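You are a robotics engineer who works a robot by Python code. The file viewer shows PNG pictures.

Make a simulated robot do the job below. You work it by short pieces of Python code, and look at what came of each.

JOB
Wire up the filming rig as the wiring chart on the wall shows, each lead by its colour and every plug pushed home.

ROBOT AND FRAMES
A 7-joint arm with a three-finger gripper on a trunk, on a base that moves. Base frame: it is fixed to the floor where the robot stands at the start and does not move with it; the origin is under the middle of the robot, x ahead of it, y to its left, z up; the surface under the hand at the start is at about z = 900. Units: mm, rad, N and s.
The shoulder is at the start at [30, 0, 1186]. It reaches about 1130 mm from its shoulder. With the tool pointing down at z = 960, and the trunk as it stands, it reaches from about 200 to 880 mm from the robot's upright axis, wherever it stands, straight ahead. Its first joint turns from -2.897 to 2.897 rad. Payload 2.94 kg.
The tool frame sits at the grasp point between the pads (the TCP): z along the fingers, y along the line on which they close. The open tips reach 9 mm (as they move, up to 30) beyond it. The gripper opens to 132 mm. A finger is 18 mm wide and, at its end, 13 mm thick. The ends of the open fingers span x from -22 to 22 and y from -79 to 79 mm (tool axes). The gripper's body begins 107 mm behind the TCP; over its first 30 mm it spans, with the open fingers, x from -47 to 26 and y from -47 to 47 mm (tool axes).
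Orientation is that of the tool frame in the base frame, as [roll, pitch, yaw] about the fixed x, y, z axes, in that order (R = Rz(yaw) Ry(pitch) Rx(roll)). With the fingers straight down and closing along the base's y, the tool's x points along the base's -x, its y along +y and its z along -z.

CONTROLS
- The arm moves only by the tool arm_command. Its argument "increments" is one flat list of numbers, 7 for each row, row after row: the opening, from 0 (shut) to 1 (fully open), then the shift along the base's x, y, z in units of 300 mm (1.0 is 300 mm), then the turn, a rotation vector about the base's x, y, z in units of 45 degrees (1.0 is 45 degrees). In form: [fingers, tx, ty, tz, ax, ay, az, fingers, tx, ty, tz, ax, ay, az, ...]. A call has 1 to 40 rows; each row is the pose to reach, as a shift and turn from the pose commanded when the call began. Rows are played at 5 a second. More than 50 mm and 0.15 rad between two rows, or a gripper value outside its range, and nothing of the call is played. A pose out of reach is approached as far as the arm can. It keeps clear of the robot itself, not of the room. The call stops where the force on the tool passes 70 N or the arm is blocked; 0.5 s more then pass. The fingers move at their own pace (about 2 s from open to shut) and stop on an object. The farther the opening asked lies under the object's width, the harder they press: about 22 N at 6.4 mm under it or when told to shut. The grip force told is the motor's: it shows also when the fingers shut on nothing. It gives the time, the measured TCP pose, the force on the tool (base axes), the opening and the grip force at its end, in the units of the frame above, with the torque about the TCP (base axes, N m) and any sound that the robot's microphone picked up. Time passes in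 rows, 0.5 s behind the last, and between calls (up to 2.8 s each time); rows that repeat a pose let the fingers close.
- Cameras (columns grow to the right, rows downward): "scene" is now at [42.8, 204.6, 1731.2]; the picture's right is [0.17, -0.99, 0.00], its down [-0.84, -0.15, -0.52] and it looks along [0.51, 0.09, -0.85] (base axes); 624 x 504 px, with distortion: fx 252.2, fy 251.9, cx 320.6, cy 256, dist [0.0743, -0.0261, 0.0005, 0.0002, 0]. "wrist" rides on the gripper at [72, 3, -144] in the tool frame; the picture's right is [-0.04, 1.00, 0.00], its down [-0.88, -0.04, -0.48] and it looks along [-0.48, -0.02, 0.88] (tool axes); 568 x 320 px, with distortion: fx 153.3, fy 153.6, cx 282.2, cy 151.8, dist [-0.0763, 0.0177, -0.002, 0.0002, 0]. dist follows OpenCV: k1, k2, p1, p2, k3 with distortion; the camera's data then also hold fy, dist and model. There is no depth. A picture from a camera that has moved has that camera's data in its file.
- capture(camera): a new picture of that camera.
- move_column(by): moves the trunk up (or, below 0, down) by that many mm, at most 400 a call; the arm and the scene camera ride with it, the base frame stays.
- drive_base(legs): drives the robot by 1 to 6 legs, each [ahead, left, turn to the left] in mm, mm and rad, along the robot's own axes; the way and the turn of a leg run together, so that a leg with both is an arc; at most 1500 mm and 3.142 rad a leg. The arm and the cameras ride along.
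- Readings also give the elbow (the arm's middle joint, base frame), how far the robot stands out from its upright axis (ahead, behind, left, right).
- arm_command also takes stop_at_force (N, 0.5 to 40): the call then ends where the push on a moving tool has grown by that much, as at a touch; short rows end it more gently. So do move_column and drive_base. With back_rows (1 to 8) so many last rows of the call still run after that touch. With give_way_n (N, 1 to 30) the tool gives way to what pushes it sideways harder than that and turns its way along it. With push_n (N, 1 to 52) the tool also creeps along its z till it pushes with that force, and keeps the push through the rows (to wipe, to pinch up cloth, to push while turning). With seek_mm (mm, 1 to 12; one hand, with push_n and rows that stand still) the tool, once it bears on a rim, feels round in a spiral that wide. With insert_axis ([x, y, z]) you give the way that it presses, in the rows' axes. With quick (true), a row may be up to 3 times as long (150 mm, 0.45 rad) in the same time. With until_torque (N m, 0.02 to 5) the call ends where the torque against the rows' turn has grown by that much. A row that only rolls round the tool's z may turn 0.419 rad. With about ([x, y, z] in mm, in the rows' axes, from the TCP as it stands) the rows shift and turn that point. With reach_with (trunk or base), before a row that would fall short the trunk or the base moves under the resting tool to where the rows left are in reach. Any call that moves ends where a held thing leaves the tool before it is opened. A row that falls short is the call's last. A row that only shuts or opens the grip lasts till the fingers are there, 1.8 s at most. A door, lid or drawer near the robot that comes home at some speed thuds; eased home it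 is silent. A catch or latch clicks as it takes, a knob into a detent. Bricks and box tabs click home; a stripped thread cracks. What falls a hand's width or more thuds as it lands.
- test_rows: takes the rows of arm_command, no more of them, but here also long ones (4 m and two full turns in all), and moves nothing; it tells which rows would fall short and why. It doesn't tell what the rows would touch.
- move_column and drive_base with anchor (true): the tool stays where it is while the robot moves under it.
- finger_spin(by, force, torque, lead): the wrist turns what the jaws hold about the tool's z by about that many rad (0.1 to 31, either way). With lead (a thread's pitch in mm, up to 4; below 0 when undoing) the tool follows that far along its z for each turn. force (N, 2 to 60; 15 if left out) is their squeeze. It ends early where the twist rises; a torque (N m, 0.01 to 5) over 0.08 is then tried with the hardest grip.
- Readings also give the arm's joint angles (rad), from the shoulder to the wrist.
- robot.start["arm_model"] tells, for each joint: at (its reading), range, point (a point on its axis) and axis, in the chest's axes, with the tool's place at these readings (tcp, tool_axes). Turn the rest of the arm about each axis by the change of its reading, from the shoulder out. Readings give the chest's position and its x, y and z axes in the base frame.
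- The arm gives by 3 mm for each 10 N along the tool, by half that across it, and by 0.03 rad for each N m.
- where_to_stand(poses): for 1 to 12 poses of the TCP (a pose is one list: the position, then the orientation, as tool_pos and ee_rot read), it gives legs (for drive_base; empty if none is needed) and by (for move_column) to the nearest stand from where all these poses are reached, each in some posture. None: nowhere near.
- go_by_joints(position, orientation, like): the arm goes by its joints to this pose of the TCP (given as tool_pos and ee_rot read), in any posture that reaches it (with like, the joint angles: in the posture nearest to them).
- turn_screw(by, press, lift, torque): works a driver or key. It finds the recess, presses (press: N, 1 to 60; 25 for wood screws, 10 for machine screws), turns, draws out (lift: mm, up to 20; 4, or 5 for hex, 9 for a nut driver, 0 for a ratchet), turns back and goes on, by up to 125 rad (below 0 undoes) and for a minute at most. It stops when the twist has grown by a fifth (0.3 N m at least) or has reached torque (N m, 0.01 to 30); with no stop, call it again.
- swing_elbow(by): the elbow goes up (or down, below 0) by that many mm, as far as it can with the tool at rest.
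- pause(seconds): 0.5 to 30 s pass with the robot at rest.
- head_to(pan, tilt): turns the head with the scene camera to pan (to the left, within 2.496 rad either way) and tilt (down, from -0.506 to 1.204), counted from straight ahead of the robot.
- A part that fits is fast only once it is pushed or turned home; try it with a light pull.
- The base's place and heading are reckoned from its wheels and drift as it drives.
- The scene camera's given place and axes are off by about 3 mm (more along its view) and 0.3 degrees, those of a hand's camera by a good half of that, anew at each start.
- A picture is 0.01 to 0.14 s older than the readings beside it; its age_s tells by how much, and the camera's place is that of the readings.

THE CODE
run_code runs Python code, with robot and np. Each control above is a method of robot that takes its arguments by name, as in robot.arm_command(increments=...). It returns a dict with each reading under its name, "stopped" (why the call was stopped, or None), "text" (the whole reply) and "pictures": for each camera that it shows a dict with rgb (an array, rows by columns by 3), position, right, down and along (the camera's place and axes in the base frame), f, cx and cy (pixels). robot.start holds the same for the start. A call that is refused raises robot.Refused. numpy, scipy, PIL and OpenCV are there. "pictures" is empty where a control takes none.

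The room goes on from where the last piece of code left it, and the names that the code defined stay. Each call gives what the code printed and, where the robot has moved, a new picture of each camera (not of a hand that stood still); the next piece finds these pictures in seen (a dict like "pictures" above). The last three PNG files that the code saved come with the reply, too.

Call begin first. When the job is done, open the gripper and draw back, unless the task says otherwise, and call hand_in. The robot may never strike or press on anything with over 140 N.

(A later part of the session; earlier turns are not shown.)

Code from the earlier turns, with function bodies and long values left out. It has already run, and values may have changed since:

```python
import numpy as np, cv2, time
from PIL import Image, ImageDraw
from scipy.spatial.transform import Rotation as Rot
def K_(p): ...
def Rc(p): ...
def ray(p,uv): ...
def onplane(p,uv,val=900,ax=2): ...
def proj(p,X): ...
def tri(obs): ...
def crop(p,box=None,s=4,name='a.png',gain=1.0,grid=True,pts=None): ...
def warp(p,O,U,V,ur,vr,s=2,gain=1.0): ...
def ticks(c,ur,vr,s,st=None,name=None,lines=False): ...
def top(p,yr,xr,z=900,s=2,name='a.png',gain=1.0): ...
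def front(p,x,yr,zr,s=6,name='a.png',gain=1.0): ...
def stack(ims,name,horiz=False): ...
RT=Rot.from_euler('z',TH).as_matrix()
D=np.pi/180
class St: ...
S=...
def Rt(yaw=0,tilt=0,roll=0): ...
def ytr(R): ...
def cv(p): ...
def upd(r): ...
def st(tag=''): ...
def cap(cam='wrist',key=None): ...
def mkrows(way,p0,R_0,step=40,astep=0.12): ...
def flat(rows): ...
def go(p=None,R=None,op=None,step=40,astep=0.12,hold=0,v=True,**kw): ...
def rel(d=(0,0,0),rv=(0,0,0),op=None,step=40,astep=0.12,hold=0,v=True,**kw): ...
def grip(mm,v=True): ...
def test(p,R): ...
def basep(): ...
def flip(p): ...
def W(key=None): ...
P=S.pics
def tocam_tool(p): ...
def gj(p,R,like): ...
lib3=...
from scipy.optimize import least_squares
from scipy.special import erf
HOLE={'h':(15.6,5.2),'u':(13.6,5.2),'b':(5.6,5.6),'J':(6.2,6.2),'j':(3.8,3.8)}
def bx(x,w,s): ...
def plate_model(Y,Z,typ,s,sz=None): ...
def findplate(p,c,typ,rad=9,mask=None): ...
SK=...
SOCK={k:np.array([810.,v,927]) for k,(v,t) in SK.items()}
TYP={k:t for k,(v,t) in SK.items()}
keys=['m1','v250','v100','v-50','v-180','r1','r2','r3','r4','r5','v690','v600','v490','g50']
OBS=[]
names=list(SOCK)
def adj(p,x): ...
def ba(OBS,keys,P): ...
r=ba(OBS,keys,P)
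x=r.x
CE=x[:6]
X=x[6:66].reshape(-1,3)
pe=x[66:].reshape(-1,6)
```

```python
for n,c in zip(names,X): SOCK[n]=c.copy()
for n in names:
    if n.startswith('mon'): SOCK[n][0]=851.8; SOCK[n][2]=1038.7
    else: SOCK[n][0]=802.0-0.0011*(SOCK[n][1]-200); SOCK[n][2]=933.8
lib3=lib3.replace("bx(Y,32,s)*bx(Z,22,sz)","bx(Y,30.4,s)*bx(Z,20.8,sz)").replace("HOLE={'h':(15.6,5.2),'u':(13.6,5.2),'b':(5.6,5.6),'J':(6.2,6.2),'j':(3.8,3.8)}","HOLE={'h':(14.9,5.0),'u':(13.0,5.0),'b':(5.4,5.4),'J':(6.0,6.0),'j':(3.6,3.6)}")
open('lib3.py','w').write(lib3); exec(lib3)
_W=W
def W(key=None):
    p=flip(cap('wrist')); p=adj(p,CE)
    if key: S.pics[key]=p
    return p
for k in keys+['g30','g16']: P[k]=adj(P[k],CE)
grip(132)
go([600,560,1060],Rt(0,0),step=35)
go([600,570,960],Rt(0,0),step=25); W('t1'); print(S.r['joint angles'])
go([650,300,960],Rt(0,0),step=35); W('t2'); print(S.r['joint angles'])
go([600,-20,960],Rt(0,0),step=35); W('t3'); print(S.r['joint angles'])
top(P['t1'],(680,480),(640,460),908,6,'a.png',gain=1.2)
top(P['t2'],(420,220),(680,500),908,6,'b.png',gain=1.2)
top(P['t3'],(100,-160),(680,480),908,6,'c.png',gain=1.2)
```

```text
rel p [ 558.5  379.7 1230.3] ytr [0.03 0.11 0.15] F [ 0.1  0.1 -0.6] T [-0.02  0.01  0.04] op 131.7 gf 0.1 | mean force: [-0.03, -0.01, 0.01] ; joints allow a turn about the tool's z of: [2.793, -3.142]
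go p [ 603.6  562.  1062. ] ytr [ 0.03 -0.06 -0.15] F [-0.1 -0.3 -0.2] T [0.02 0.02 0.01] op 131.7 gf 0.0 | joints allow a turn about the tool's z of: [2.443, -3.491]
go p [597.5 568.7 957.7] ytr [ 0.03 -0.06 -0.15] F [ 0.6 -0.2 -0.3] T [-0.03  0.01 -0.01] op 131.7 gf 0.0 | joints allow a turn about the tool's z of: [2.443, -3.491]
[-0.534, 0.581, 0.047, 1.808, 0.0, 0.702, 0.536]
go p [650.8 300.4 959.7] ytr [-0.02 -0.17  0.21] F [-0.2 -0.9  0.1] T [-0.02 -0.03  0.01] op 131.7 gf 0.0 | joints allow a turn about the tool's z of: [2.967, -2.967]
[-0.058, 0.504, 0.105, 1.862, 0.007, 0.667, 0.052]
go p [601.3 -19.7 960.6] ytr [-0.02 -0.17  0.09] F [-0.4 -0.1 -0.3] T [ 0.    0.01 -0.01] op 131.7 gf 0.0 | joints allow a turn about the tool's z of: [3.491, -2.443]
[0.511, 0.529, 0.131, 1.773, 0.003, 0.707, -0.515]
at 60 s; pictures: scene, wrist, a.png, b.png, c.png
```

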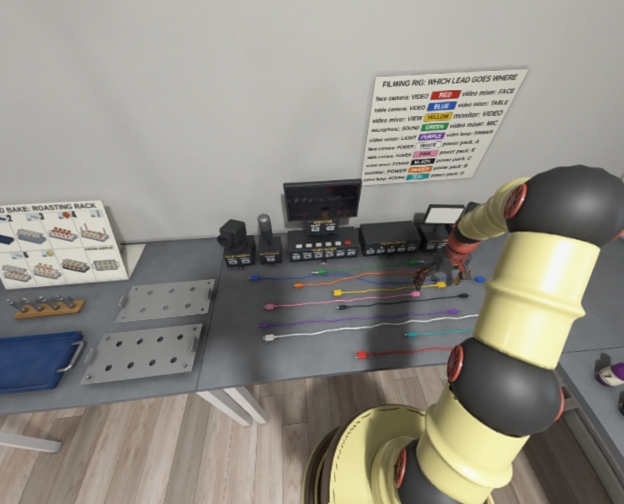

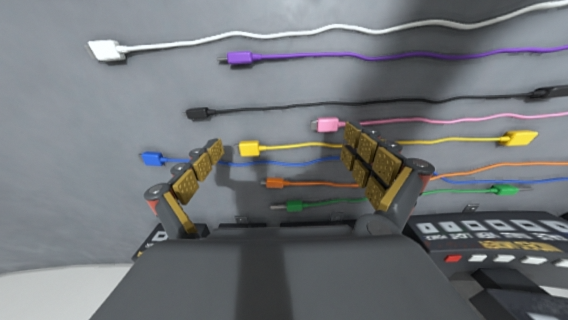

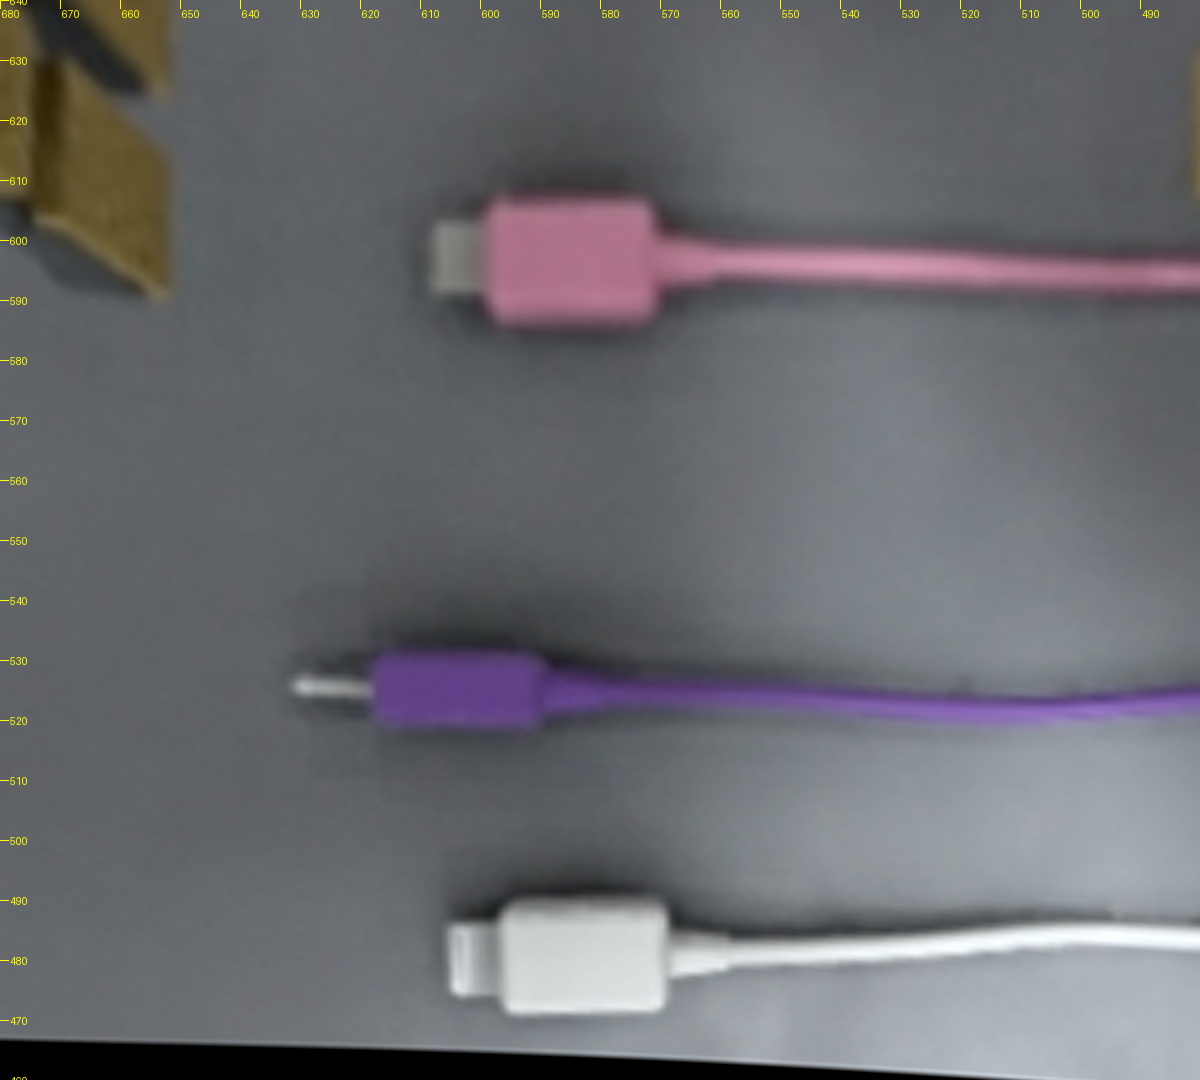

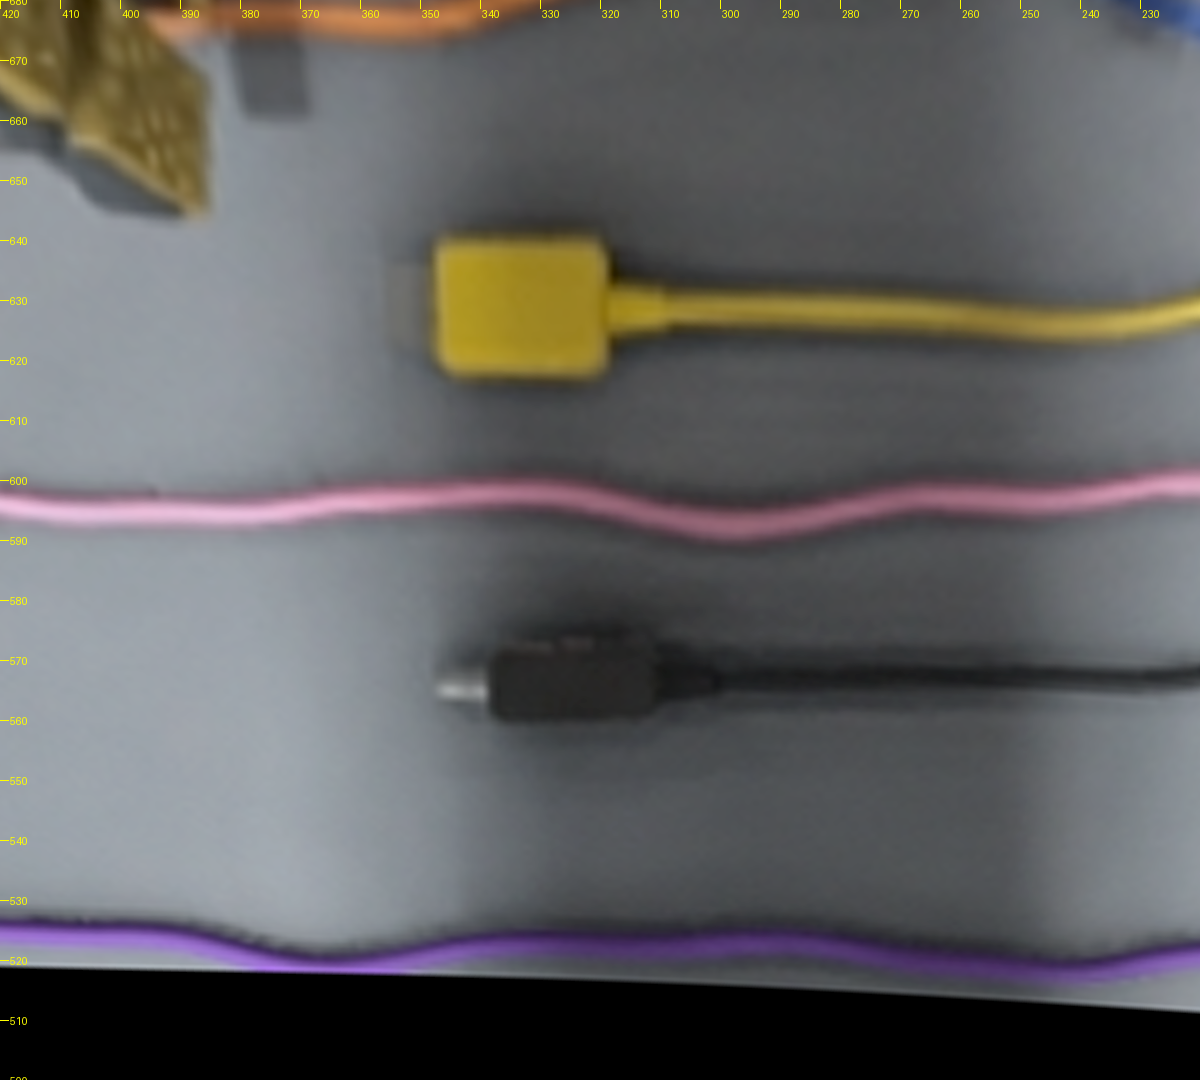

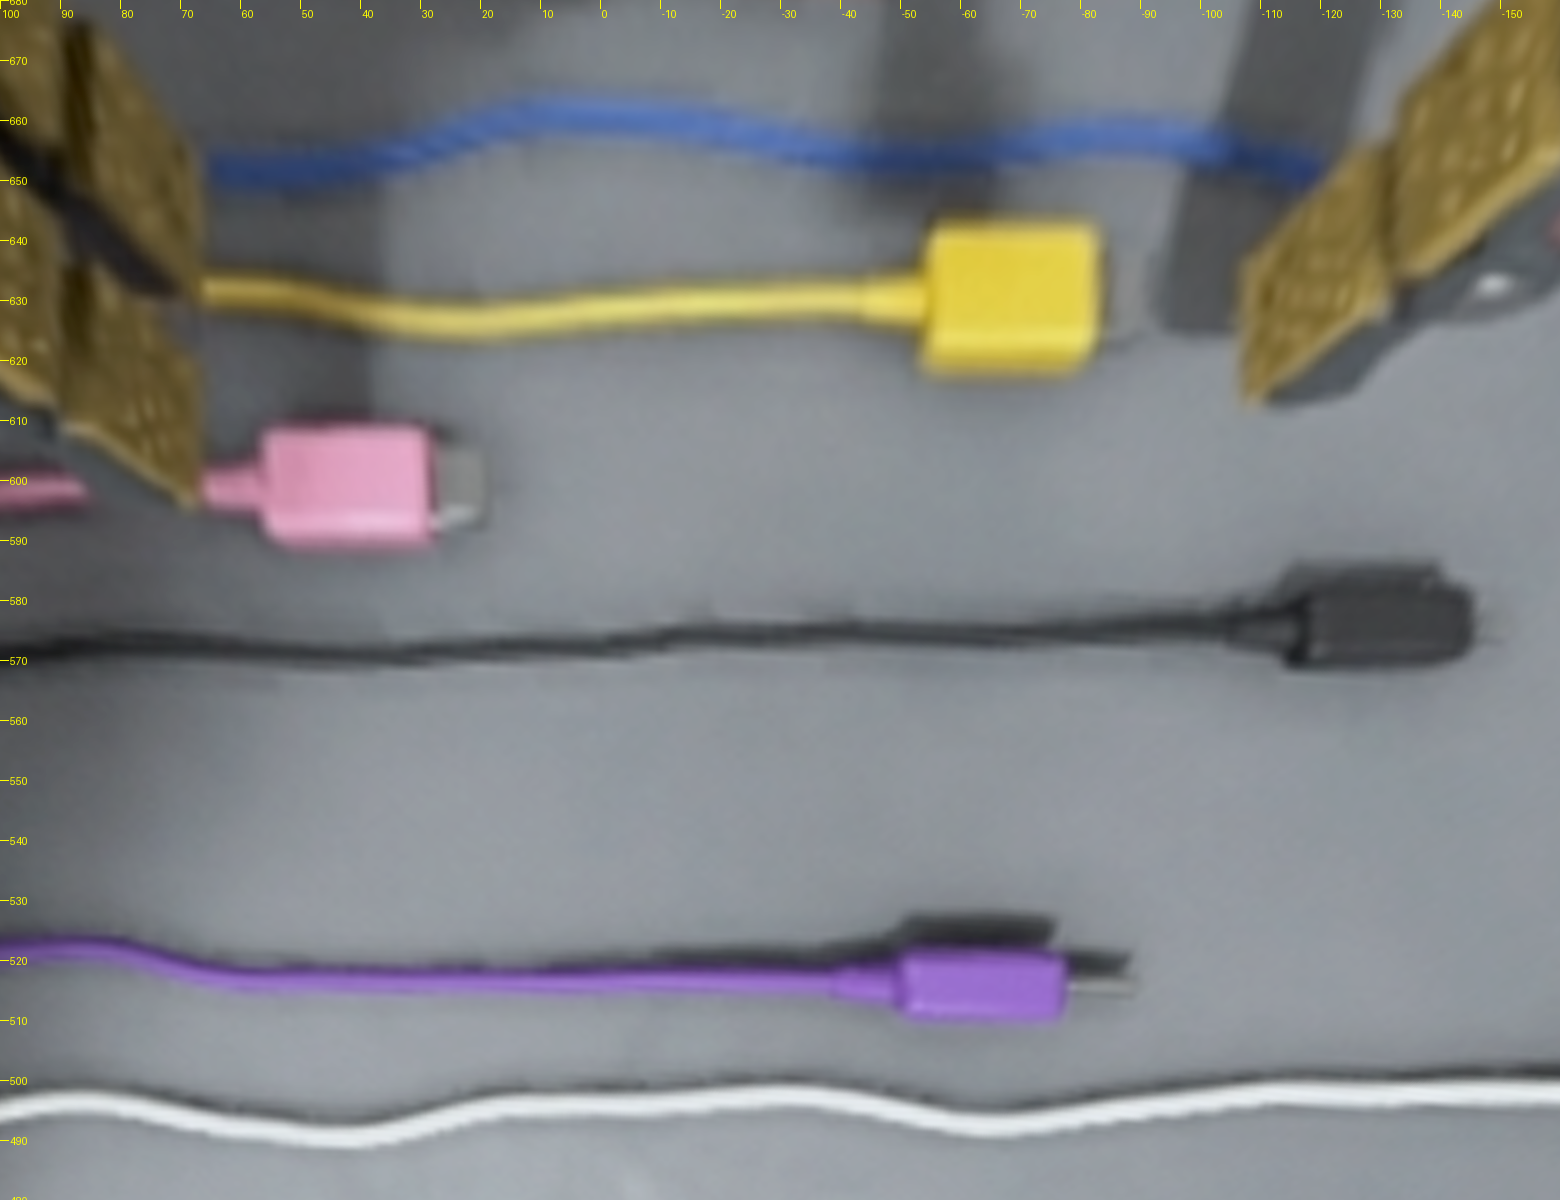

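```python
allk=keys+['g30','g16','t1','t2','t3']
cs=[tocam_tool(P[k]) for k in allk]
CP=np.mean([c['position'] for c in cs],0); CR=Rot.from_matrix([Rc(c) for c in cs]).mean().as_matrix()
print('cam in tool',CP,np.std([c['position'] for c in cs],0)); print(CR)
lib4=r'''
def toolof(p):
    R=Rc(p)@CR.T; return p['position']-R@CP,R
def intool(p):
    q=dict(p); q['position']=CP.copy(); q['right'],q['down'],q['along']=CR.T; return q
def sync():
    p=W(); tp,R=toolof(p)
    S.cp=(2*tp+S.p)/3; S.cR=Rot.from_matrix([R,R,S.R]).mean().as_matrix(); return p
def run(way,step=40,astep=0.12,hold=0,v=True,tag='go',**kw):
    rows=mkrows(way,S.cp,S.cR,step,astep); rows+=[rows[-1]]*hold
    assert len(rows)<=40,len(rows)
    r=upd(robot.arm_command(increments=flat(rows),**kw)); S.op=way[-1][2]
    odd=r['stopped'] or 'out of reach' in r['text'] or 'push_n' in kw or 'give_way_n' in kw
    if odd: S.cp=S.p.copy(); S.cR=S.R.copy()
    else: S.cp=np.array(way[-1][0],float); S.cR=way[-1][1].copy()
    r['odd']=bool(r['stopped'] or 'out of reach' in r['text'])
    if v or odd or 'sound' in r['text'] or 'heard' in r['text']: st(tag)
    return r
def go(p=None,R=None,op=None,**kw):
    return run([(S.cp if p is None else np.asarray(p,float),S.cR if R is None else R,S.op if op is None else min(1,op/132.))],**kw)
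def rel(d=(0,0,0),rv=(0,0,0),op=None,piv=None,**kw):
    Q=Rot.from_rotvec(np.asarray(rv,float)*D).as_matrix(); p=S.cp+np.asarray(d,float)
    if piv is not None:
        o=S.cR@np.asarray(piv,float); p=p+o-Q@o
    return go(p,Q@S.cR,op,tag='rel',**kw)
def grip(mm,v=True,**kw): return go(op=mm,v=v,tag='grip',**kw)
def st(tag=''):
    r=S.r
    ex=[l for l in r['text'].split('\n') if not l.startswith(('clock','tool_pos','ee_rot','wrist_force','ft_torque','opening','finger_force','joint angles','elbow','trunk travel','robot x','stands out','chest','head pan','joints allow'))]
    f=lambda a,n=1:'['+' '.join('%.*f'%(n,x) for x in a)+']'
    print(tag,'p',f(S.p),'ytr',f(ytr(S.R)),'F',f(S.F),'T',f(S.T,2),'op',r['opening'],'gf',r['finger_force'],'j567',f(r['joint angles'][4:],2),'|',' ; '.join(ex)[:500])
def force(t=0.5):
    upd(robot.pause(seconds=t)); 
    m=S.r.get('mean force'); return RT.T@np.array(m if m is not None else S.r['wrist_force'],float)
'''
open('lib4.py','w').write(lib4); exec(lib4)
sync(); print(S.cp,ytr(S.cR))
go([620,200,1010],Rt(0,0),step=35)
go([665,560,1000],Rt(0,0),op=30,step=35)
go([665,560,940],step=20); p=W(); print(toolof(p)[0])
r=rel([0,0,-20],step=1,stop_at_force=2.5); print(r['text'])
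p=W('touch'); print(toolof(p)[0],ytr(toolof(p)[1]),force())
rel([0,0,15])
```

```text
cam in tool [  69.34089053    3.21628045 -144.22409043] [0.90478603 0.88296873 0.9717053 ]
[[ 4.24536993e-02  8.78712993e-01 -4.75458894e-01]
 [-9.99098388e-01  3.71920472e-02 -2.04734573e-02]
 [-3.07003265e-04  4.75899389e-01  8.79499674e-01]]
[600.99796921 -19.23376707 960.89690201] [ 0.01 -0.06  0.12]
go p [619.1 199.5 1010.0] ytr [-0.0 0.0 -0.1] F [-0.3 0.2 -0.4] T [0.02 0.02 -0.01] op 131.7 gf 0.0 j567 [-0.00 0.73 -0.13] | 
go p [663.0 558.2 999.9] ytr [-0.1 0.1 -0.3] F [0.5 -0.1 0.2] T [-0.01 0.03 -0.01] op 30.0 gf 0.0 j567 [-0.01 0.87 0.48] | 
go p [664.4 559.6 941.0] ytr [-0.1 0.1 -0.3] F [-0.6 0.2 -0.1] T [0.02 0.00 -0.03] op 30.6 gf 0.0 j567 [-0.00 0.77 0.48] | 
[663.16411389 558.99075251 938.41757271]
rel p [665.2 559.0 928.9] ytr [-0.1 -0.0 -0.3] F [-1.0 0.2 0.2] T [-0.01 0.01 0.00] op 30.0 gf 0.2 j567 [-0.00 0.75 0.48] | stopped in row 12: the force on the tool changed by as much as was asked; the commanded pose now lies on the row's line, as far along as the tool got
clock: 68.9
tool_pos: [463.0, 735.3, 928.9]
ee_rot: [-3.137, 0.0, -2.834]
wrist_force: [-1.0, -0.1, 0.2]
ft_torque: [-0.01, 0.01, 0.0]
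opening: 30.0
finger_force: 0.2
joint angles: [-0.468, 0.642, 0.183, 1.56, -0.003, 0.752, 0.476]
elbow: [232.6, 506.6, 1475.0]
joints allow a turn about the tool's z of: [2.443, -3.491]
trunk travel left (down, up): [-238.0, 302.0]
robot x, y, heading: [-25.9, 270.9, 0.31]
stands out: [672.0, 278.0, 354.0, 270.0]
chest position: [-23.0, 276.8, 1173.8]
chest axes: [[0.9522, 0.3054, -0.0052], [-0.3054, 0.9522, -0.0033], [0.004, 0.0048, 1.0]]
head pan, tilt: [-0.099, 0.85]
stopped in row 12: the force on the tool changed by as much as was asked; the commanded pose now lies on the row's line, as far along as the tool got
[665.06354069 558.82939645 929.8718802 ] [-0.25  0.08 -0.23] [0.32997256 0.17781482 0.16      ]
rel p [663.1 558.6 945.7] ytr [-0.1 0.1 -0.3] F [0.5 0.3 0.8] T [0.01 -0.01 -0.03] op 30.3 gf 0.1 j567 [-0.00 0.78 0.48] |
at 70 s; pictures: scene, wrist
```

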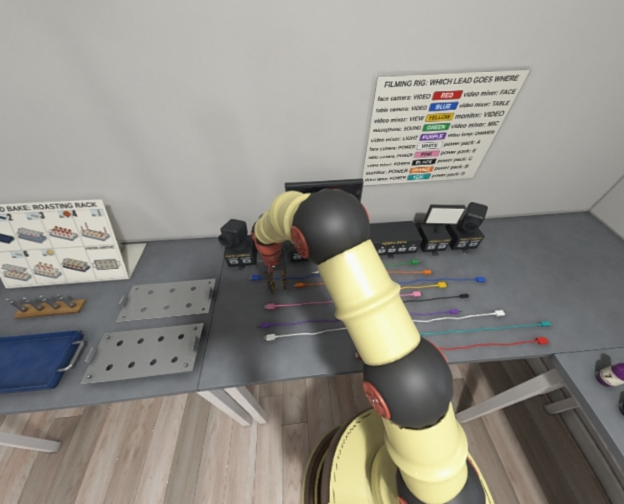

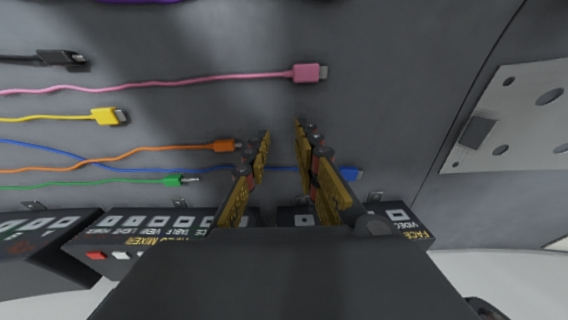

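```python
lib5=r'''
from scipy.spatial import ConvexHull
_sp=np.array([[x,y,z] for x in(-1,0,1) for y in(-1,0,1) for z in(-1,0,1) if (x,y,z)!=(0,0,0)],float); _sp/=np.linalg.norm(_sp,axis=1)[:,None]
_cr=np.array([[x,y,z] for x in(-1,1) for y in(-1,1) for z in(-1,1)],float)
def rbox(L,w,t,r=2.2):
    return np.concatenate([c*(np.array([L,w,t])/2-r)+r*_sp[(_sp*c>=0).all(1)] for c in _cr])
def cyl(x0,x1,r0,r1,n=12):
    a=np.arange(n)*2*np.pi/n
    return np.r_[np.c_[np.full(n,x0),r0*np.cos(a),r0*np.sin(a)],np.c_[np.full(n,x1),r1*np.cos(a),r1*np.sin(a)]]
def sdf(q,pix):
    h=ConvexHull(q); return (pix@h.equations[:,:2].T+h.equations[:,2]).max(1)
def Rp(yaw,pitch=0,roll=0):   # plug frame: x to the tip; pitch>0 tip up
    return Rot.from_euler('ZYX',[yaw*D,-pitch*D,roll*D]).as_matrix()
LT={'green':'J','orange':'b','blue':'h','yellow':'h','pink':'u','black':'b','purple':'j','white':'u','teal':'b','red':'h'}
DIM={'h':[22,11,9,14,4.5],'u':[18,10,9,12,4.5],'b':[12,12,9,5,5],'j':[12,12,14,3.5,3.5],'J':[14,14,28,6,6]}  # w,t,pin length,pin w,pin t
COL={'green':(40,140,70),'orange':(225,120,40),'blue':(50,100,215),'yellow':(225,195,40),'pink':(225,140,180),'purple':(140,75,200),'teal':(30,150,150),'red':(210,50,45)}
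def score(im,col):
    im=im.astype(float)
    if col=='white': return im.mean(-1)
    if col=='black': return -im.mean(-1)
    d=np.array(COL[col],float); d-=d.mean(); d/=np.linalg.norm(d)
    ch=im-im.mean(-1,keepdims=True); a=ch@d; o=np.linalg.norm(ch-a[...,None]*d,axis=-1)
    return np.maximum(a-0.7*o,0)/(im.mean(-1)+40)*100
def parts(typ,dim=None,L=28):
    w,t,pl,pw,pt=dim or DIM[typ]
    return [rbox(L,w,t),cyl(-L/2,-L/2-10,3.8,2.8),cyl(-L/2-10,-L/2-20,2.2,2.2)]
def pinpts(typ):
    w,t,pl,pw,pt=DIM[typ]
    return rbox(pl+2,pw,pt,0.6)+[13+pl/2,0,0] if typ in 'hu' else cyl(14,14+pl,pw/2,pw/2)
def roi(p,c,R,typ,m=4):
    q=proj(p,c+rbox(28,*DIM[typ][:2])@R.T); H,Wd=p['rgb'].shape[:2]
    x0,y0=np.floor(q.min(0)-m-2).astype(int); x1,y1=np.ceil(q.max(0)+m+2).astype(int)
    xs,ys=np.meshgrid(np.arange(max(x0,0),min(x1,Wd)),np.arange(max(y0,0),min(y1,H)))
    pix=np.c_[xs.ravel(),ys.ravel()]; return pix[sdf(q,pix)<m]
def silres(p,pix,sc,c,R,prt,sig=0.8):
    sd=np.min([sdf(proj(p,c+a@R.T),pix) for a in prt],0)
    m=.5*(1-erf(sd/sig/1.4142))
    A=np.c_[np.ones(len(m)),m]; co=np.linalg.lstsq(A,sc,rcond=None)[0]
    if co[1]<=0: co=np.array([sc.mean(),0])
    return (A@co-sc)/sc.std()
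def fitplug(ps,col,u,v,yaw,dims=False,z0=900,iters=2):
    if isinstance(ps,dict): ps=[ps]
    typ=LT[col]; w,t=DIM[typ][:2]; x=np.array([u,v,yaw]+([w,t,28,0] if dims else []),float)
    def un(x):
        if dims: return np.array([x[0],x[1],z0+x[6]+x[4]/2]),Rp(x[2]),parts(typ,[x[3],x[4],0,0,0],x[5])
        return np.array([x[0],x[1],z0+t/2]),Rp(x[2]),parts(typ)
    for it in range(iters):
        c,R,_=un(x); dat=[]
        for p in ps:
            pix=roi(p,c,R,typ,7 if it==0 else 3.5); dat.append((p,pix,score(p['rgb'][pix[:,1],pix[:,0]],col)))
        def f(x):
            c,R,prt=un(x); return np.concatenate([silres(p,pix,sc,c,R,prt,1.6 if it==0 else 0.8) for p,pix,sc in dat])
        r=least_squares(f,x,diff_step=None,x_scale=1.0,max_nfev=30); x=r.x
    return x,float(np.std(r.fun))
def outline(I,toxy,c,R,typ,color=(0,255,255),only=None):
    d=ImageDraw.Draw(I)
    for a in [parts(typ)[0],pinpts(typ)]:
        q=toxy(c+a@R.T); h=ConvexHull(q); pts=[tuple(q[i]) for i in h.vertices]; d.line(pts+pts[:1],fill=color)
def showplug(p,c,R,typ,half=32,s=8,gain=1.3,name=None,extra=None,hy=None):
    q=proj(p,c); hy=hy or half; x0,y0=int(q[0]-half),int(q[1]-hy); x0=max(x0,0);y0=max(y0,0)
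    I=crop(p,(x0,y0,x0+2*half,y0+2*hy),s,None,gain,pts=extra)
    outline(I,lambda X:(proj(p,X)-[x0,y0]+.5)*s,c,R,typ)
    if name: I.save(name)
    return I
'''
open('lib5.py','w').write(lib5); exec(lib5)
tests=[('orange',['v490','m1','v690','r4','g50','v600'],683,483,90),('green',['m1','v490','v100','r4','v690','g50'],740,385,90),
('blue',['v690','v490','r5','v600','r4'],737,655,90),('blue',['v-180','v-50','t3'],645,-228,-90),('yellow',['t2','t3','g50','touch'],629,333,90),('pink',['t1','g50','touch','t2'],596,585,90),('purple',['t3','t2'],516,-63,-90)]
ims=[]
for col,ks,u,v,yaw in tests:
    x,e=fitplug([P[k] for k in ks],col,u,v,yaw,dims=True,iters=3); print(col,np.round(x,2),round(e,2))
    ims.append(showplug(P[ks[0]],np.array([x[0],x[1],900+x[6]+x[4]/2]),Rp(x[2]),LT[col],half=40,hy=22,s=5))
stack([stack(ims[:4],None,True),stack(ims[4:],None,True)],'a.png')
```

```text
orange [678.81 479.6   90.87  12.87  11.16  26.99   3.1 ] 0.37
green [733.96 383.99  91.98  14.48  13.27  26.01   3.43] 0.3
blue [732.87 652.16  82.76  20.31  11.05  27.1    2.94] 0.26
blue [ 640.92 -224.48  -96.15   20.39   10.95   26.97    4.8 ] 0.19
yellow [630.29 332.09  90.12  20.78   8.87  26.46   4.72] 0.37
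pink [597.61 586.08  90.41  17.92  11.04  27.87   0.71] 0.41
<string>:39: RuntimeWarning: Mean of empty slice.
numpy/_core/_methods.py:144: RuntimeWarning: invalid value encountered in scalar divide
  ret = ret.dtype.type(ret / rcount)
numpy/_core/_methods.py:222: RuntimeWarning: Degrees of freedom <= 0 for slice
  ret = _var(a, axis=axis, dtype=dtype, out=out, ddof=ddof,
numpy/_core/_methods.py:180: RuntimeWarning: invalid value encountered in divide
  arrmean = um.true_divide(arrmean, div, out=arrmean,
numpy/_core/_methods.py:214: RuntimeWarning: invalid value encountered in scalar divide
  ret = ret.dtype.type(ret / rcount)
purple [517.78 -58.14 -90.27  10.46  18.16  23.99  16.85] 0.14
at 70 s; pictures: a.png
```

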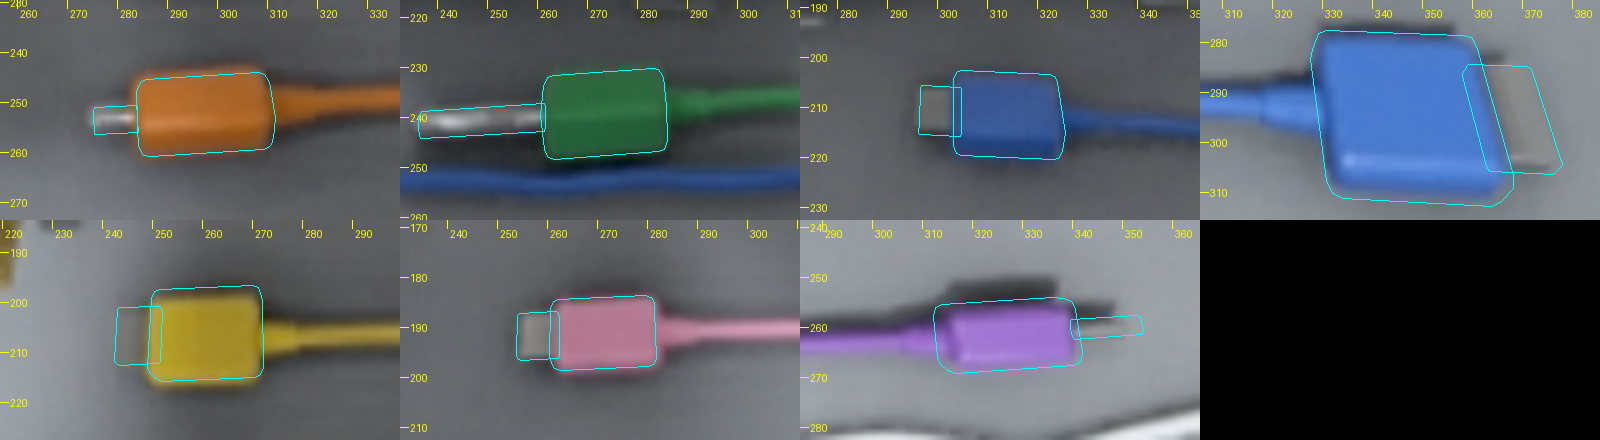

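```python
lib6=r'''
ZT=903.7
try: USED
except NameError: USED=set()
def locate(p,rad=6,thr=0.965,v=False,skip=(),sig=(1.0,0.002),rng=260):
    o=[]
    for n,c in SOCK.items():
        if n in USED or n in skip or abs(c[1]-p['position'][1])>rng: continue
        r=findplate(p,c,TYP[n],rad=rad)
        if r and r[2]>thr: o.append((n,r[1]))
    if not o:
        if v: print('no plates')
        return p
    X=np.array([SOCK[n] for n,_ in o]); U=np.array([u for _,u in o])
    def f(x): return np.r_[x[:3]/sig[0],x[3:]/sig[1],((proj(adj(p,x),X)-U)/0.1).ravel()]
    r=least_squares(f,np.zeros(6),x_scale=[1,1,1,.003,.003,.003],loss='soft_l1')
    q=adj(p,r.x); q['n']=len(o)
    if v: print('loc',[n for n,_ in o],'shift',np.round(q['position']-p['position'],1),np.round(r.x[3:]/D,2),'rms %.2f'%(np.std(r.fun[6:])*.1))
    return q
'''
open('lib6.py','w').write(lib6); exec(lib6)
PL={k:locate(P[k],v=True) for k in ['v490','m1','v690','r4','g50','v600','v100','r5','v-180','v-50','v250','r1','r2','r3','touch']}
for k in('t1','t2','t3'): PL[k]=P[k]
DIM.update({'h':[20.5,10.5,9,14,4.5],'u':[18,10,9,12,4.5],'b':[12,12,9,5,5],'j':[11,11,14,3.5,3.5],'J':[14,14,28,6,6]})
tests=[('orange',['v490','m1','v690','r4','g50','v600'],679,480,90),('orange',['v100','v-50','v-180','r1','r2'],696,-35,-90),('green',['m1','v490','v100','r4','v690','g50'],734,384,90),('green',['v100','v-50','v-180','r1','r2'],752,0,-90),
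('blue',['v690','v490','r5','v600','r4'],733,652,83),('blue',['v-180','v-50','t3'],641,-225,-96),('yellow',['t2','t3','g50','touch'],629,333,90),('pink',['t1','g50','touch'],596,585,90),('purple',['t1'],525,603,90)]
for col,ks,u,v,yaw in tests:
    x,e=fitplug([PL[k] for k in ks],col,u,v,yaw,dims=True,iters=3,z0=ZT); print(col,np.round(x,2),round(e,2))
q=intool(P['touch']); crop(P['touch'],(245,140,325,215),10,'a.png',gain=1.5,pts=proj(q,[[x,y,26.2] for x in(-22,-4,4,22) for y in(15,)]+[[-9,-15,26.2],[9,-15,26.2]]))
```

```text
loc ['fcV', 'MIC', 'FACE', 'LIGHT', 'POWER'] shift [-0.2 -0.9 -0.4] [-0.02  0.04  0.09] rms 0.06
loc ['mic', 'FACE', 'TABLE', 'VIEW', 'LIGHT', 'POWER', 'A', 'B', 'monV', 'monP'] shift [-0.   0.5 -0.4] [0.04 0.08 0.02] rms 0.06
loc ['fcV', 'fcP', 'MIC', 'FACE'] shift [ 1.  -0.6  0.3] [ 0.04  0.03 -0.08] rms 0.03
loc ['fcV', 'fcP', 'mic', 'MIC', 'FACE', 'TABLE', 'VIEW', 'LIGHT', 'POWER', 'monV'] shift [ 0.1 -0.5  0.6] [ 0.05 -0.   -0.08] rms 0.04
loc ['fcP', 'MIC', 'FACE', 'LIGHT', 'POWER', 'monV'] shift [-0.3  0.7  0.1] [ 0.01 -0.1   0.04] rms 0.06
loc ['mic', 'TABLE'] shift [-0.6 -0.4 -0.6] [-0.03  0.03 -0.07] rms 0.02
loc ['VIEW', 'A', 'B', 'C', 'Dd', 'dim', 'lampP', 'monP'] shift [ 0.3 -0.8  0.2] [-0.02  0.01 -0.01] rms 0.04
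loc ['fcV', 'fcP', 'mic', 'MIC'] shift [0.  0.8 0.4] [ 0.02 -0.04  0.01] rms 0.02
loc ['C', 'Dd', 'lampP', 'tcV'] shift [ 0.4 -0.5 -0.4] [-0.01 -0.02 -0.  ] rms 0.04
loc ['A', 'E', 'dim', 'lampP', 'tcP'] shift [ 1.   0.3 -1.2] [-0.02  0.08  0.08] rms 0.05
loc ['MIC', 'LIGHT', 'POWER', 'A', 'Dd', 'E'] shift [ 0.2  0.3 -0.3] [-0.01 -0.01 -0.05] rms 0.04
loc ['C', 'Dd', 'E', 'dim', 'lampP', 'tcV', 'tcP'] shift [0.2 0.3 0.4] [ 0.03 -0.09 -0.02] rms 0.04
loc ['A', 'B', 'C', 'Dd', 'E', 'dim', 'lampP', 'tcV', 'tcP'] shift [-0.5  0.1  0.9] [ 0.03  0.03 -0.04] rms 0.04
loc ['FACE', 'TABLE', 'VIEW', 'LIGHT', 'POWER', 'A', 'B', 'C', 'Dd', 'E'] shift [-1.   1.1 -0.3] [-0.06 -0.04 -0.03] rms 0.05
loc ['fcV', 'TABLE', 'VIEW'] shift [-1.1  0.1  0.6] [-0.01  0.02  0.04] rms 0.04
orange [ 6.7870e+02  4.7935e+02  9.0950e+01  1.2840e+01  1.1290e+01  2.6920e+01
 -3.7000e-01] 0.26
orange [ 6.9365e+02 -3.5780e+01 -9.5020e+01  1.2800e+01  1.1430e+01  2.6880e+01
 -4.7000e-01] 0.26
green [ 7.3432e+02  3.8366e+02  9.2390e+01  1.4200e+01  1.3550e+01  2.6350e+01
 -5.0000e-01] 0.26
green [ 7.4721e+02 -4.0900e+00 -8.8160e+01  1.3780e+01  1.3750e+01  2.5840e+01
 -3.1000e-01] 0.24
blue [733.5  651.88  82.74  20.58  10.72  27.16  -1.11] 0.16
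blue [ 641.93 -225.65  -96.13   20.58   10.87   27.26   -1.32] 0.18
yellow [629.76 332.19  89.87  20.86   8.56  26.75   1.37] 0.35
pink [597.43 586.18  90.09  18.25  13.17  27.79  -3.39] 0.29
purple [525.5  599.57  88.57  10.52  27.47  22.91   7.49] 0.15
at 70 s; pictures: a.png
```

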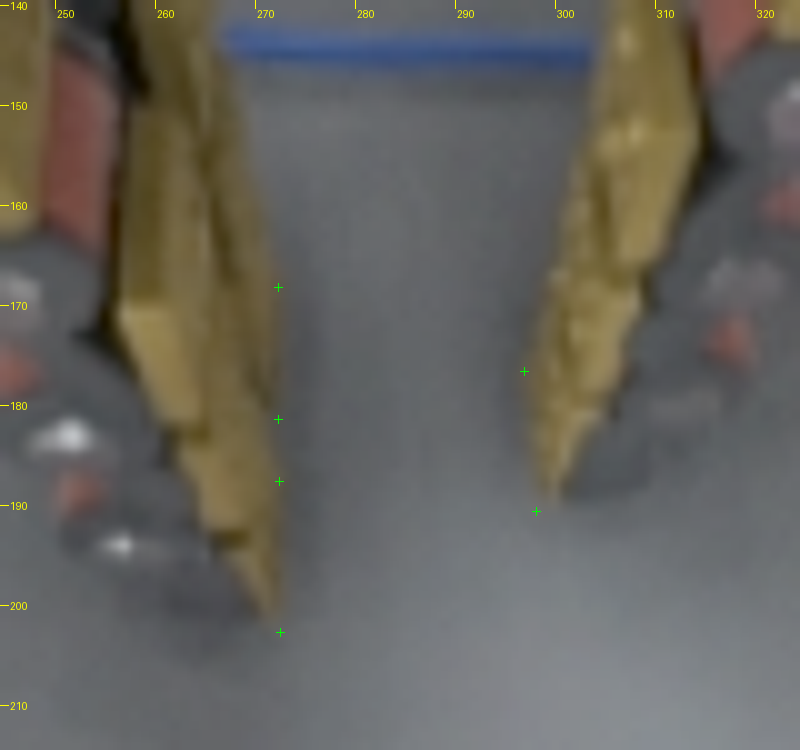

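```python
np.set_printoptions(suppress=True,precision=2)
lib5=lib5.replace("def parts(typ,dim=None,L=28)","def parts(typ,dim=None,L=27)").replace("rbox(pl+2,pw,pt,0.6)+[13+pl/2,0,0] if typ in 'hu' else cyl(14,14+pl,pw/2,pw/2)","rbox(pl,pw,pt,0.6)+[13.5+pl/2,0,0] if typ in 'hu' else cyl(13.5,13.5+pl,pw/2,pw/2)").replace("z0=900","z0=903.7")
lib5=lib5.replace("DIM={'h':[22,11,9,14,4.5],'u':[18,10,9,12,4.5],'b':[12,12,9,5,5],'j':[12,12,14,3.5,3.5],'J':[14,14,28,6,6]}","DIM={'h':[20.5,10,9,14,4.5],'u':[18,10,9,12,4.5],'b':[12.5,11.5,9,5,5],'j':[11,11,14,3.5,3.5],'J':[14,13.5,29,6,6]}")
open('lib5.py','w').write(lib5); exec(lib5)
lib7=r'''
ZTIP=26.2; YC=-0.3
def gpose(x,xc,h):
    R=Rt(x[2],0); c=np.array([x[0],x[1],ZT])
    return c-R@np.array([xc,YC,ZTIP])+[0,0,h],R
def correct(p,tp,R,v=False,**kw):
    """move so that the tool, seen in picture p, gets to (tp,R) given in that picture's frame"""
    t0,R_=toolof(p); dR=R@R_.T
    return go(S.cp+(tp-t0),dR@S.cR,v=v,**kw)
def look(col,x,show=True,name='a.png',half=45):
    p=W(); x,e=fitplug(p,col,*x[:3],iters=3); typ=LT[col]
    c=np.array([x[0],x[1],ZT+DIM[typ][1]/2]); t0,R_=toolof(p)
    print('plug',x,'e %.2f'%e,'in tool',R_.T@(c-t0),'dyaw %.1f'%((x[2]-ytr(R_)[0]+180)%360-180))
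    I=showplug(p,c,Rp(x[2]),typ,half=half,s=7,name=name if show else None); S.I=I
    return p,x
'''
open('lib7.py','w').write(lib7); exec(lib7)
x=np.array([678.7,479.4,91.0])
go([665,560,1000],Rt(0,0),v=False)
tp,R=gpose(x,-7,60); go(tp,R,op=40,step=25,astep=0.14)
tp,R=gpose(x,-7,22); go(tp,R,step=15)
p,x=look('orange',x)
```

```text
go p [676.3 473.8 992.1] ytr [91.4 0.4 0.5] F [0.4 0.7 -0.1] T [-0.01 -0.02 0.02] op 40.1 gf 0.2 j567 [0.01 0.83 -1.27] | 
go p [675.4 473.0 953.0] ytr [91.1 0.3 0.4] F [-1.0 0.1 0.0] T [0.00 0.00 -0.04] op 40.1 gf 0.1 j567 [0.01 0.76 -1.26] | 
plug [677.92 481.51  91.4 ] e 0.17 in tool [-7.97 -2.23 46.48] dyaw 0.3
at 75 s; pictures: scene, wrist, a.png
```

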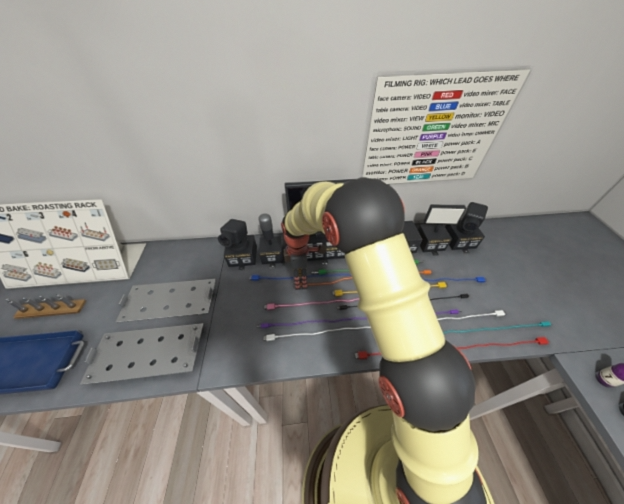

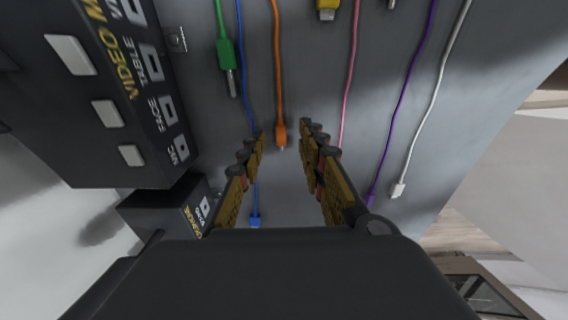

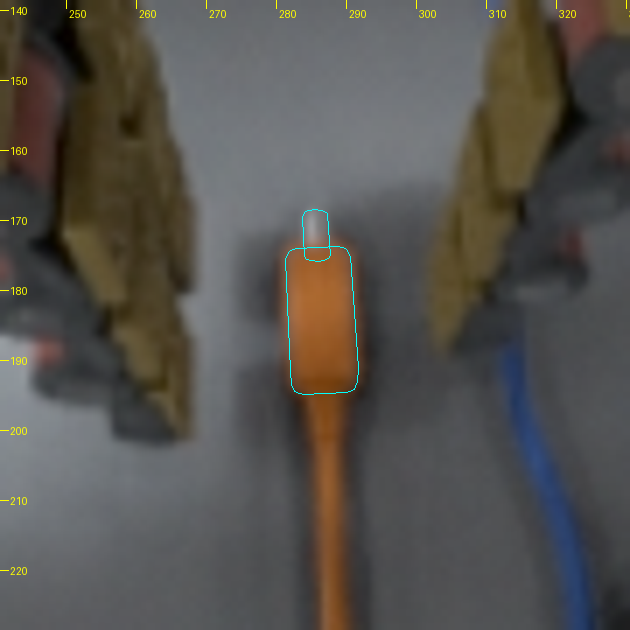

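```python
tp,R=gpose(x,-7,6); correct(p,tp,R,op=30,step=8)
p,x=look('orange',x,show=False); I1=S.I
tp,R=gpose(x,-7,4); correct(p,tp,R,step=8)
r=rel([0,0,-8],step=0.8,stop_at_force=2.0)
rel([0,0,0.6],v=False)
p,x=look('orange',x,show=False); I2=S.I
grip(0,hold=2)
p=W('gr'); 
c=np.array([x[0],x[1],ZT+5.75]); I3=showplug(p,c,Rp(x[2]),'b',half=45,s=7)
stack([I2,I3],'a.png',True)
```

```text
plug [679.31 480.63  90.99] e 0.22 in tool [-6.65  0.52 23.78] dyaw -0.0
rel p [677.7 474.1 930.3] ytr [91.5 -0.4 0.0] F [-0.8 -0.6 0.6] T [-0.02 -0.00 -0.02] op 30.0 gf 0.0 j567 [-0.01 0.72 -1.25] | stopped in row 8: the force on the tool changed by as much as was asked; the commanded pose now lies on the row's line, as far along as the tool got
plug [679.22 481.67  91.14] e 0.23 in tool [-7.97 -0.55 22.16] dyaw -0.6
grip p [677.5 473.2 931.5] ytr [91.5 -0.5 0.0] F [1.3 0.0 0.8] T [0.03 -0.01 0.01] op 13.0 gf 22.4 j567 [-0.01 0.73 -1.25] | mean force: [0.24, 0.08, 0.2]
at 80 s; pictures: scene, wrist, a.png
```

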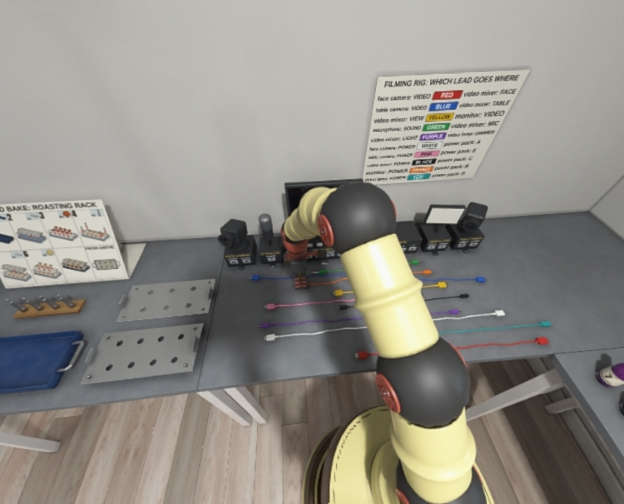

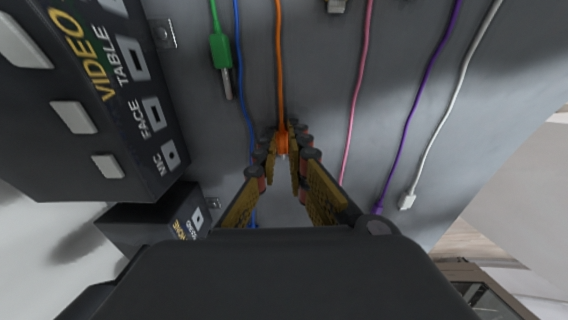

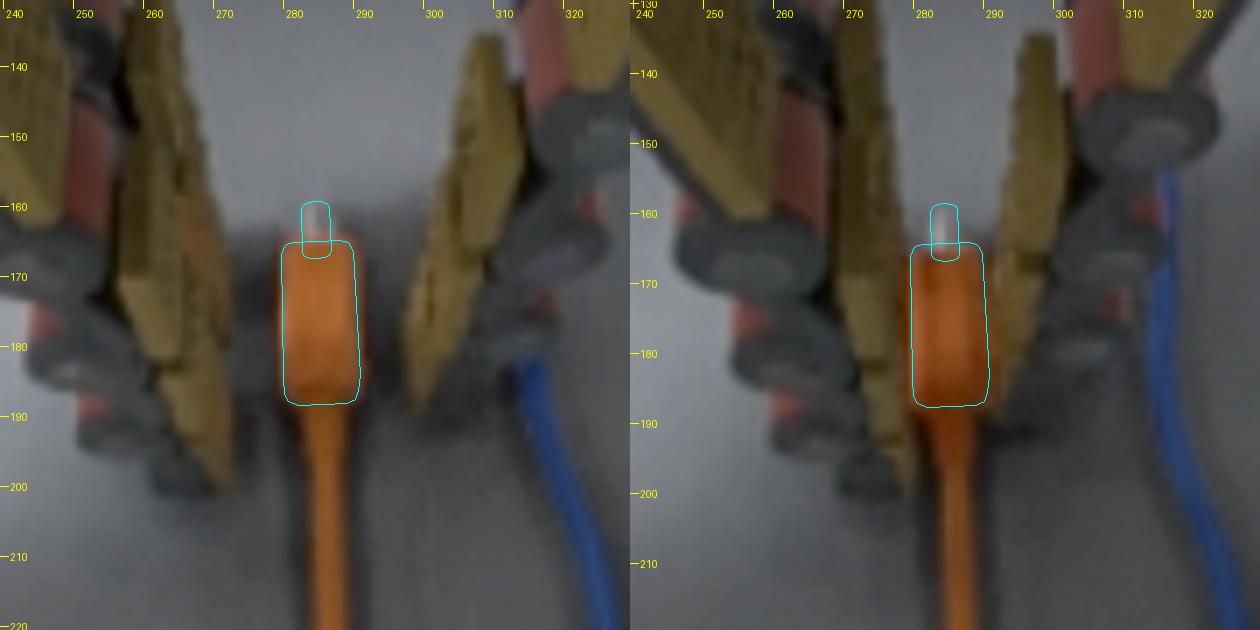

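```python
p0=S.cp.copy(); R=S.cR.copy()
run([(p0+[0,-5,25],R,0),(p0+[0,-60,90],R,0),(p0+[0,-240,270],R,0)],step=20)
p=W('l1'); sc=cap('scene')
a=crop(p,(240,130,330,230),6,None,gain=1.3); b=crop(sc,(250,150,500,330),4,None,gain=1.2); stack([a,b],'a.png',True)
```

```text
go p [678.6 233.9 1201.4] ytr [91.7 -0.5 0.1] F [0.0 0.0 0.8] T [0.02 0.03 0.02] op 13.0 gf 21.9 j567 [-0.01 1.21 -1.65] |
at 85 s; pictures: scene, wrist, a.png
```

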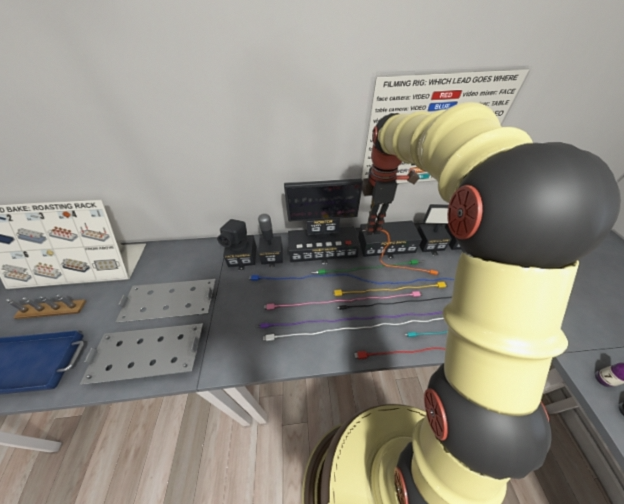

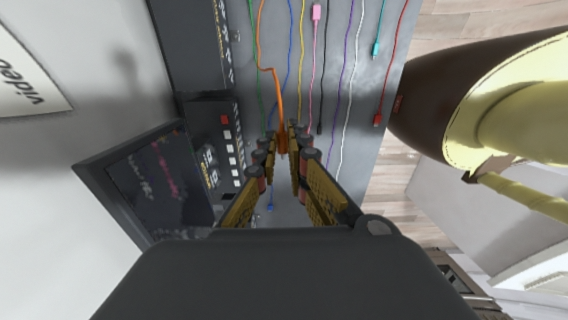

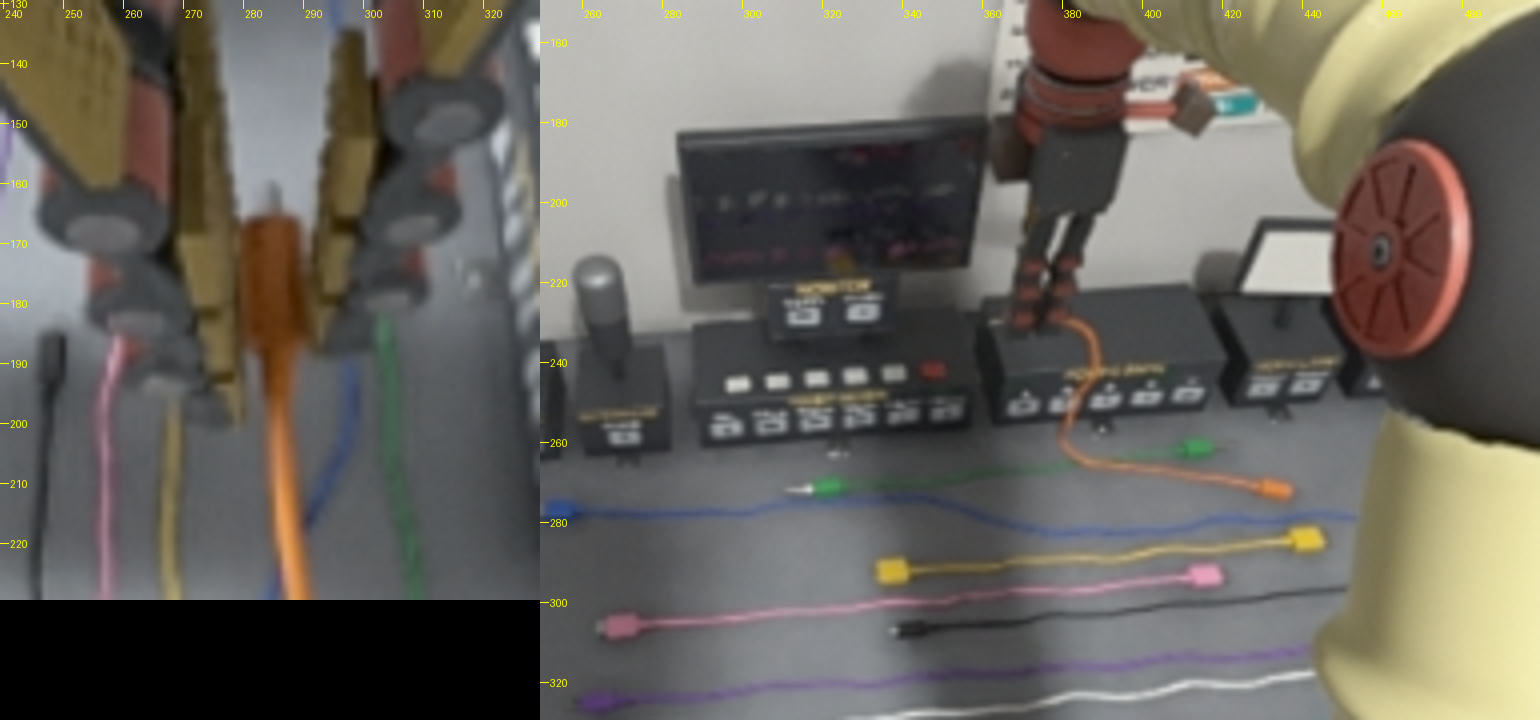

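```python
print(test([600,60,1500],R))
run([(np.array([678,130,1370]),R,0),(np.array([670,60,1490]),R,0)],step=14)
robot.pause(seconds=1)
p=W('l2'); sc=cap('scene')
a=crop(p,(180,100,400,320),3.5,None,gain=1.3); b=crop(sc,(300,50,560,330),3,None,gain=1.2); stack([a,b],'a.png',True)
```

```text
every row is in reach
go p [668.1 59.1 1488.8] ytr [91.5 -0.3 0.1] F [-0.5 -0.4 -0.3] T [0.06 0.01 -0.02] op 13.0 gf 22.2 j567 [-0.01 2.00 -1.94] |
at 92 s; pictures: scene, wrist, a.png
```

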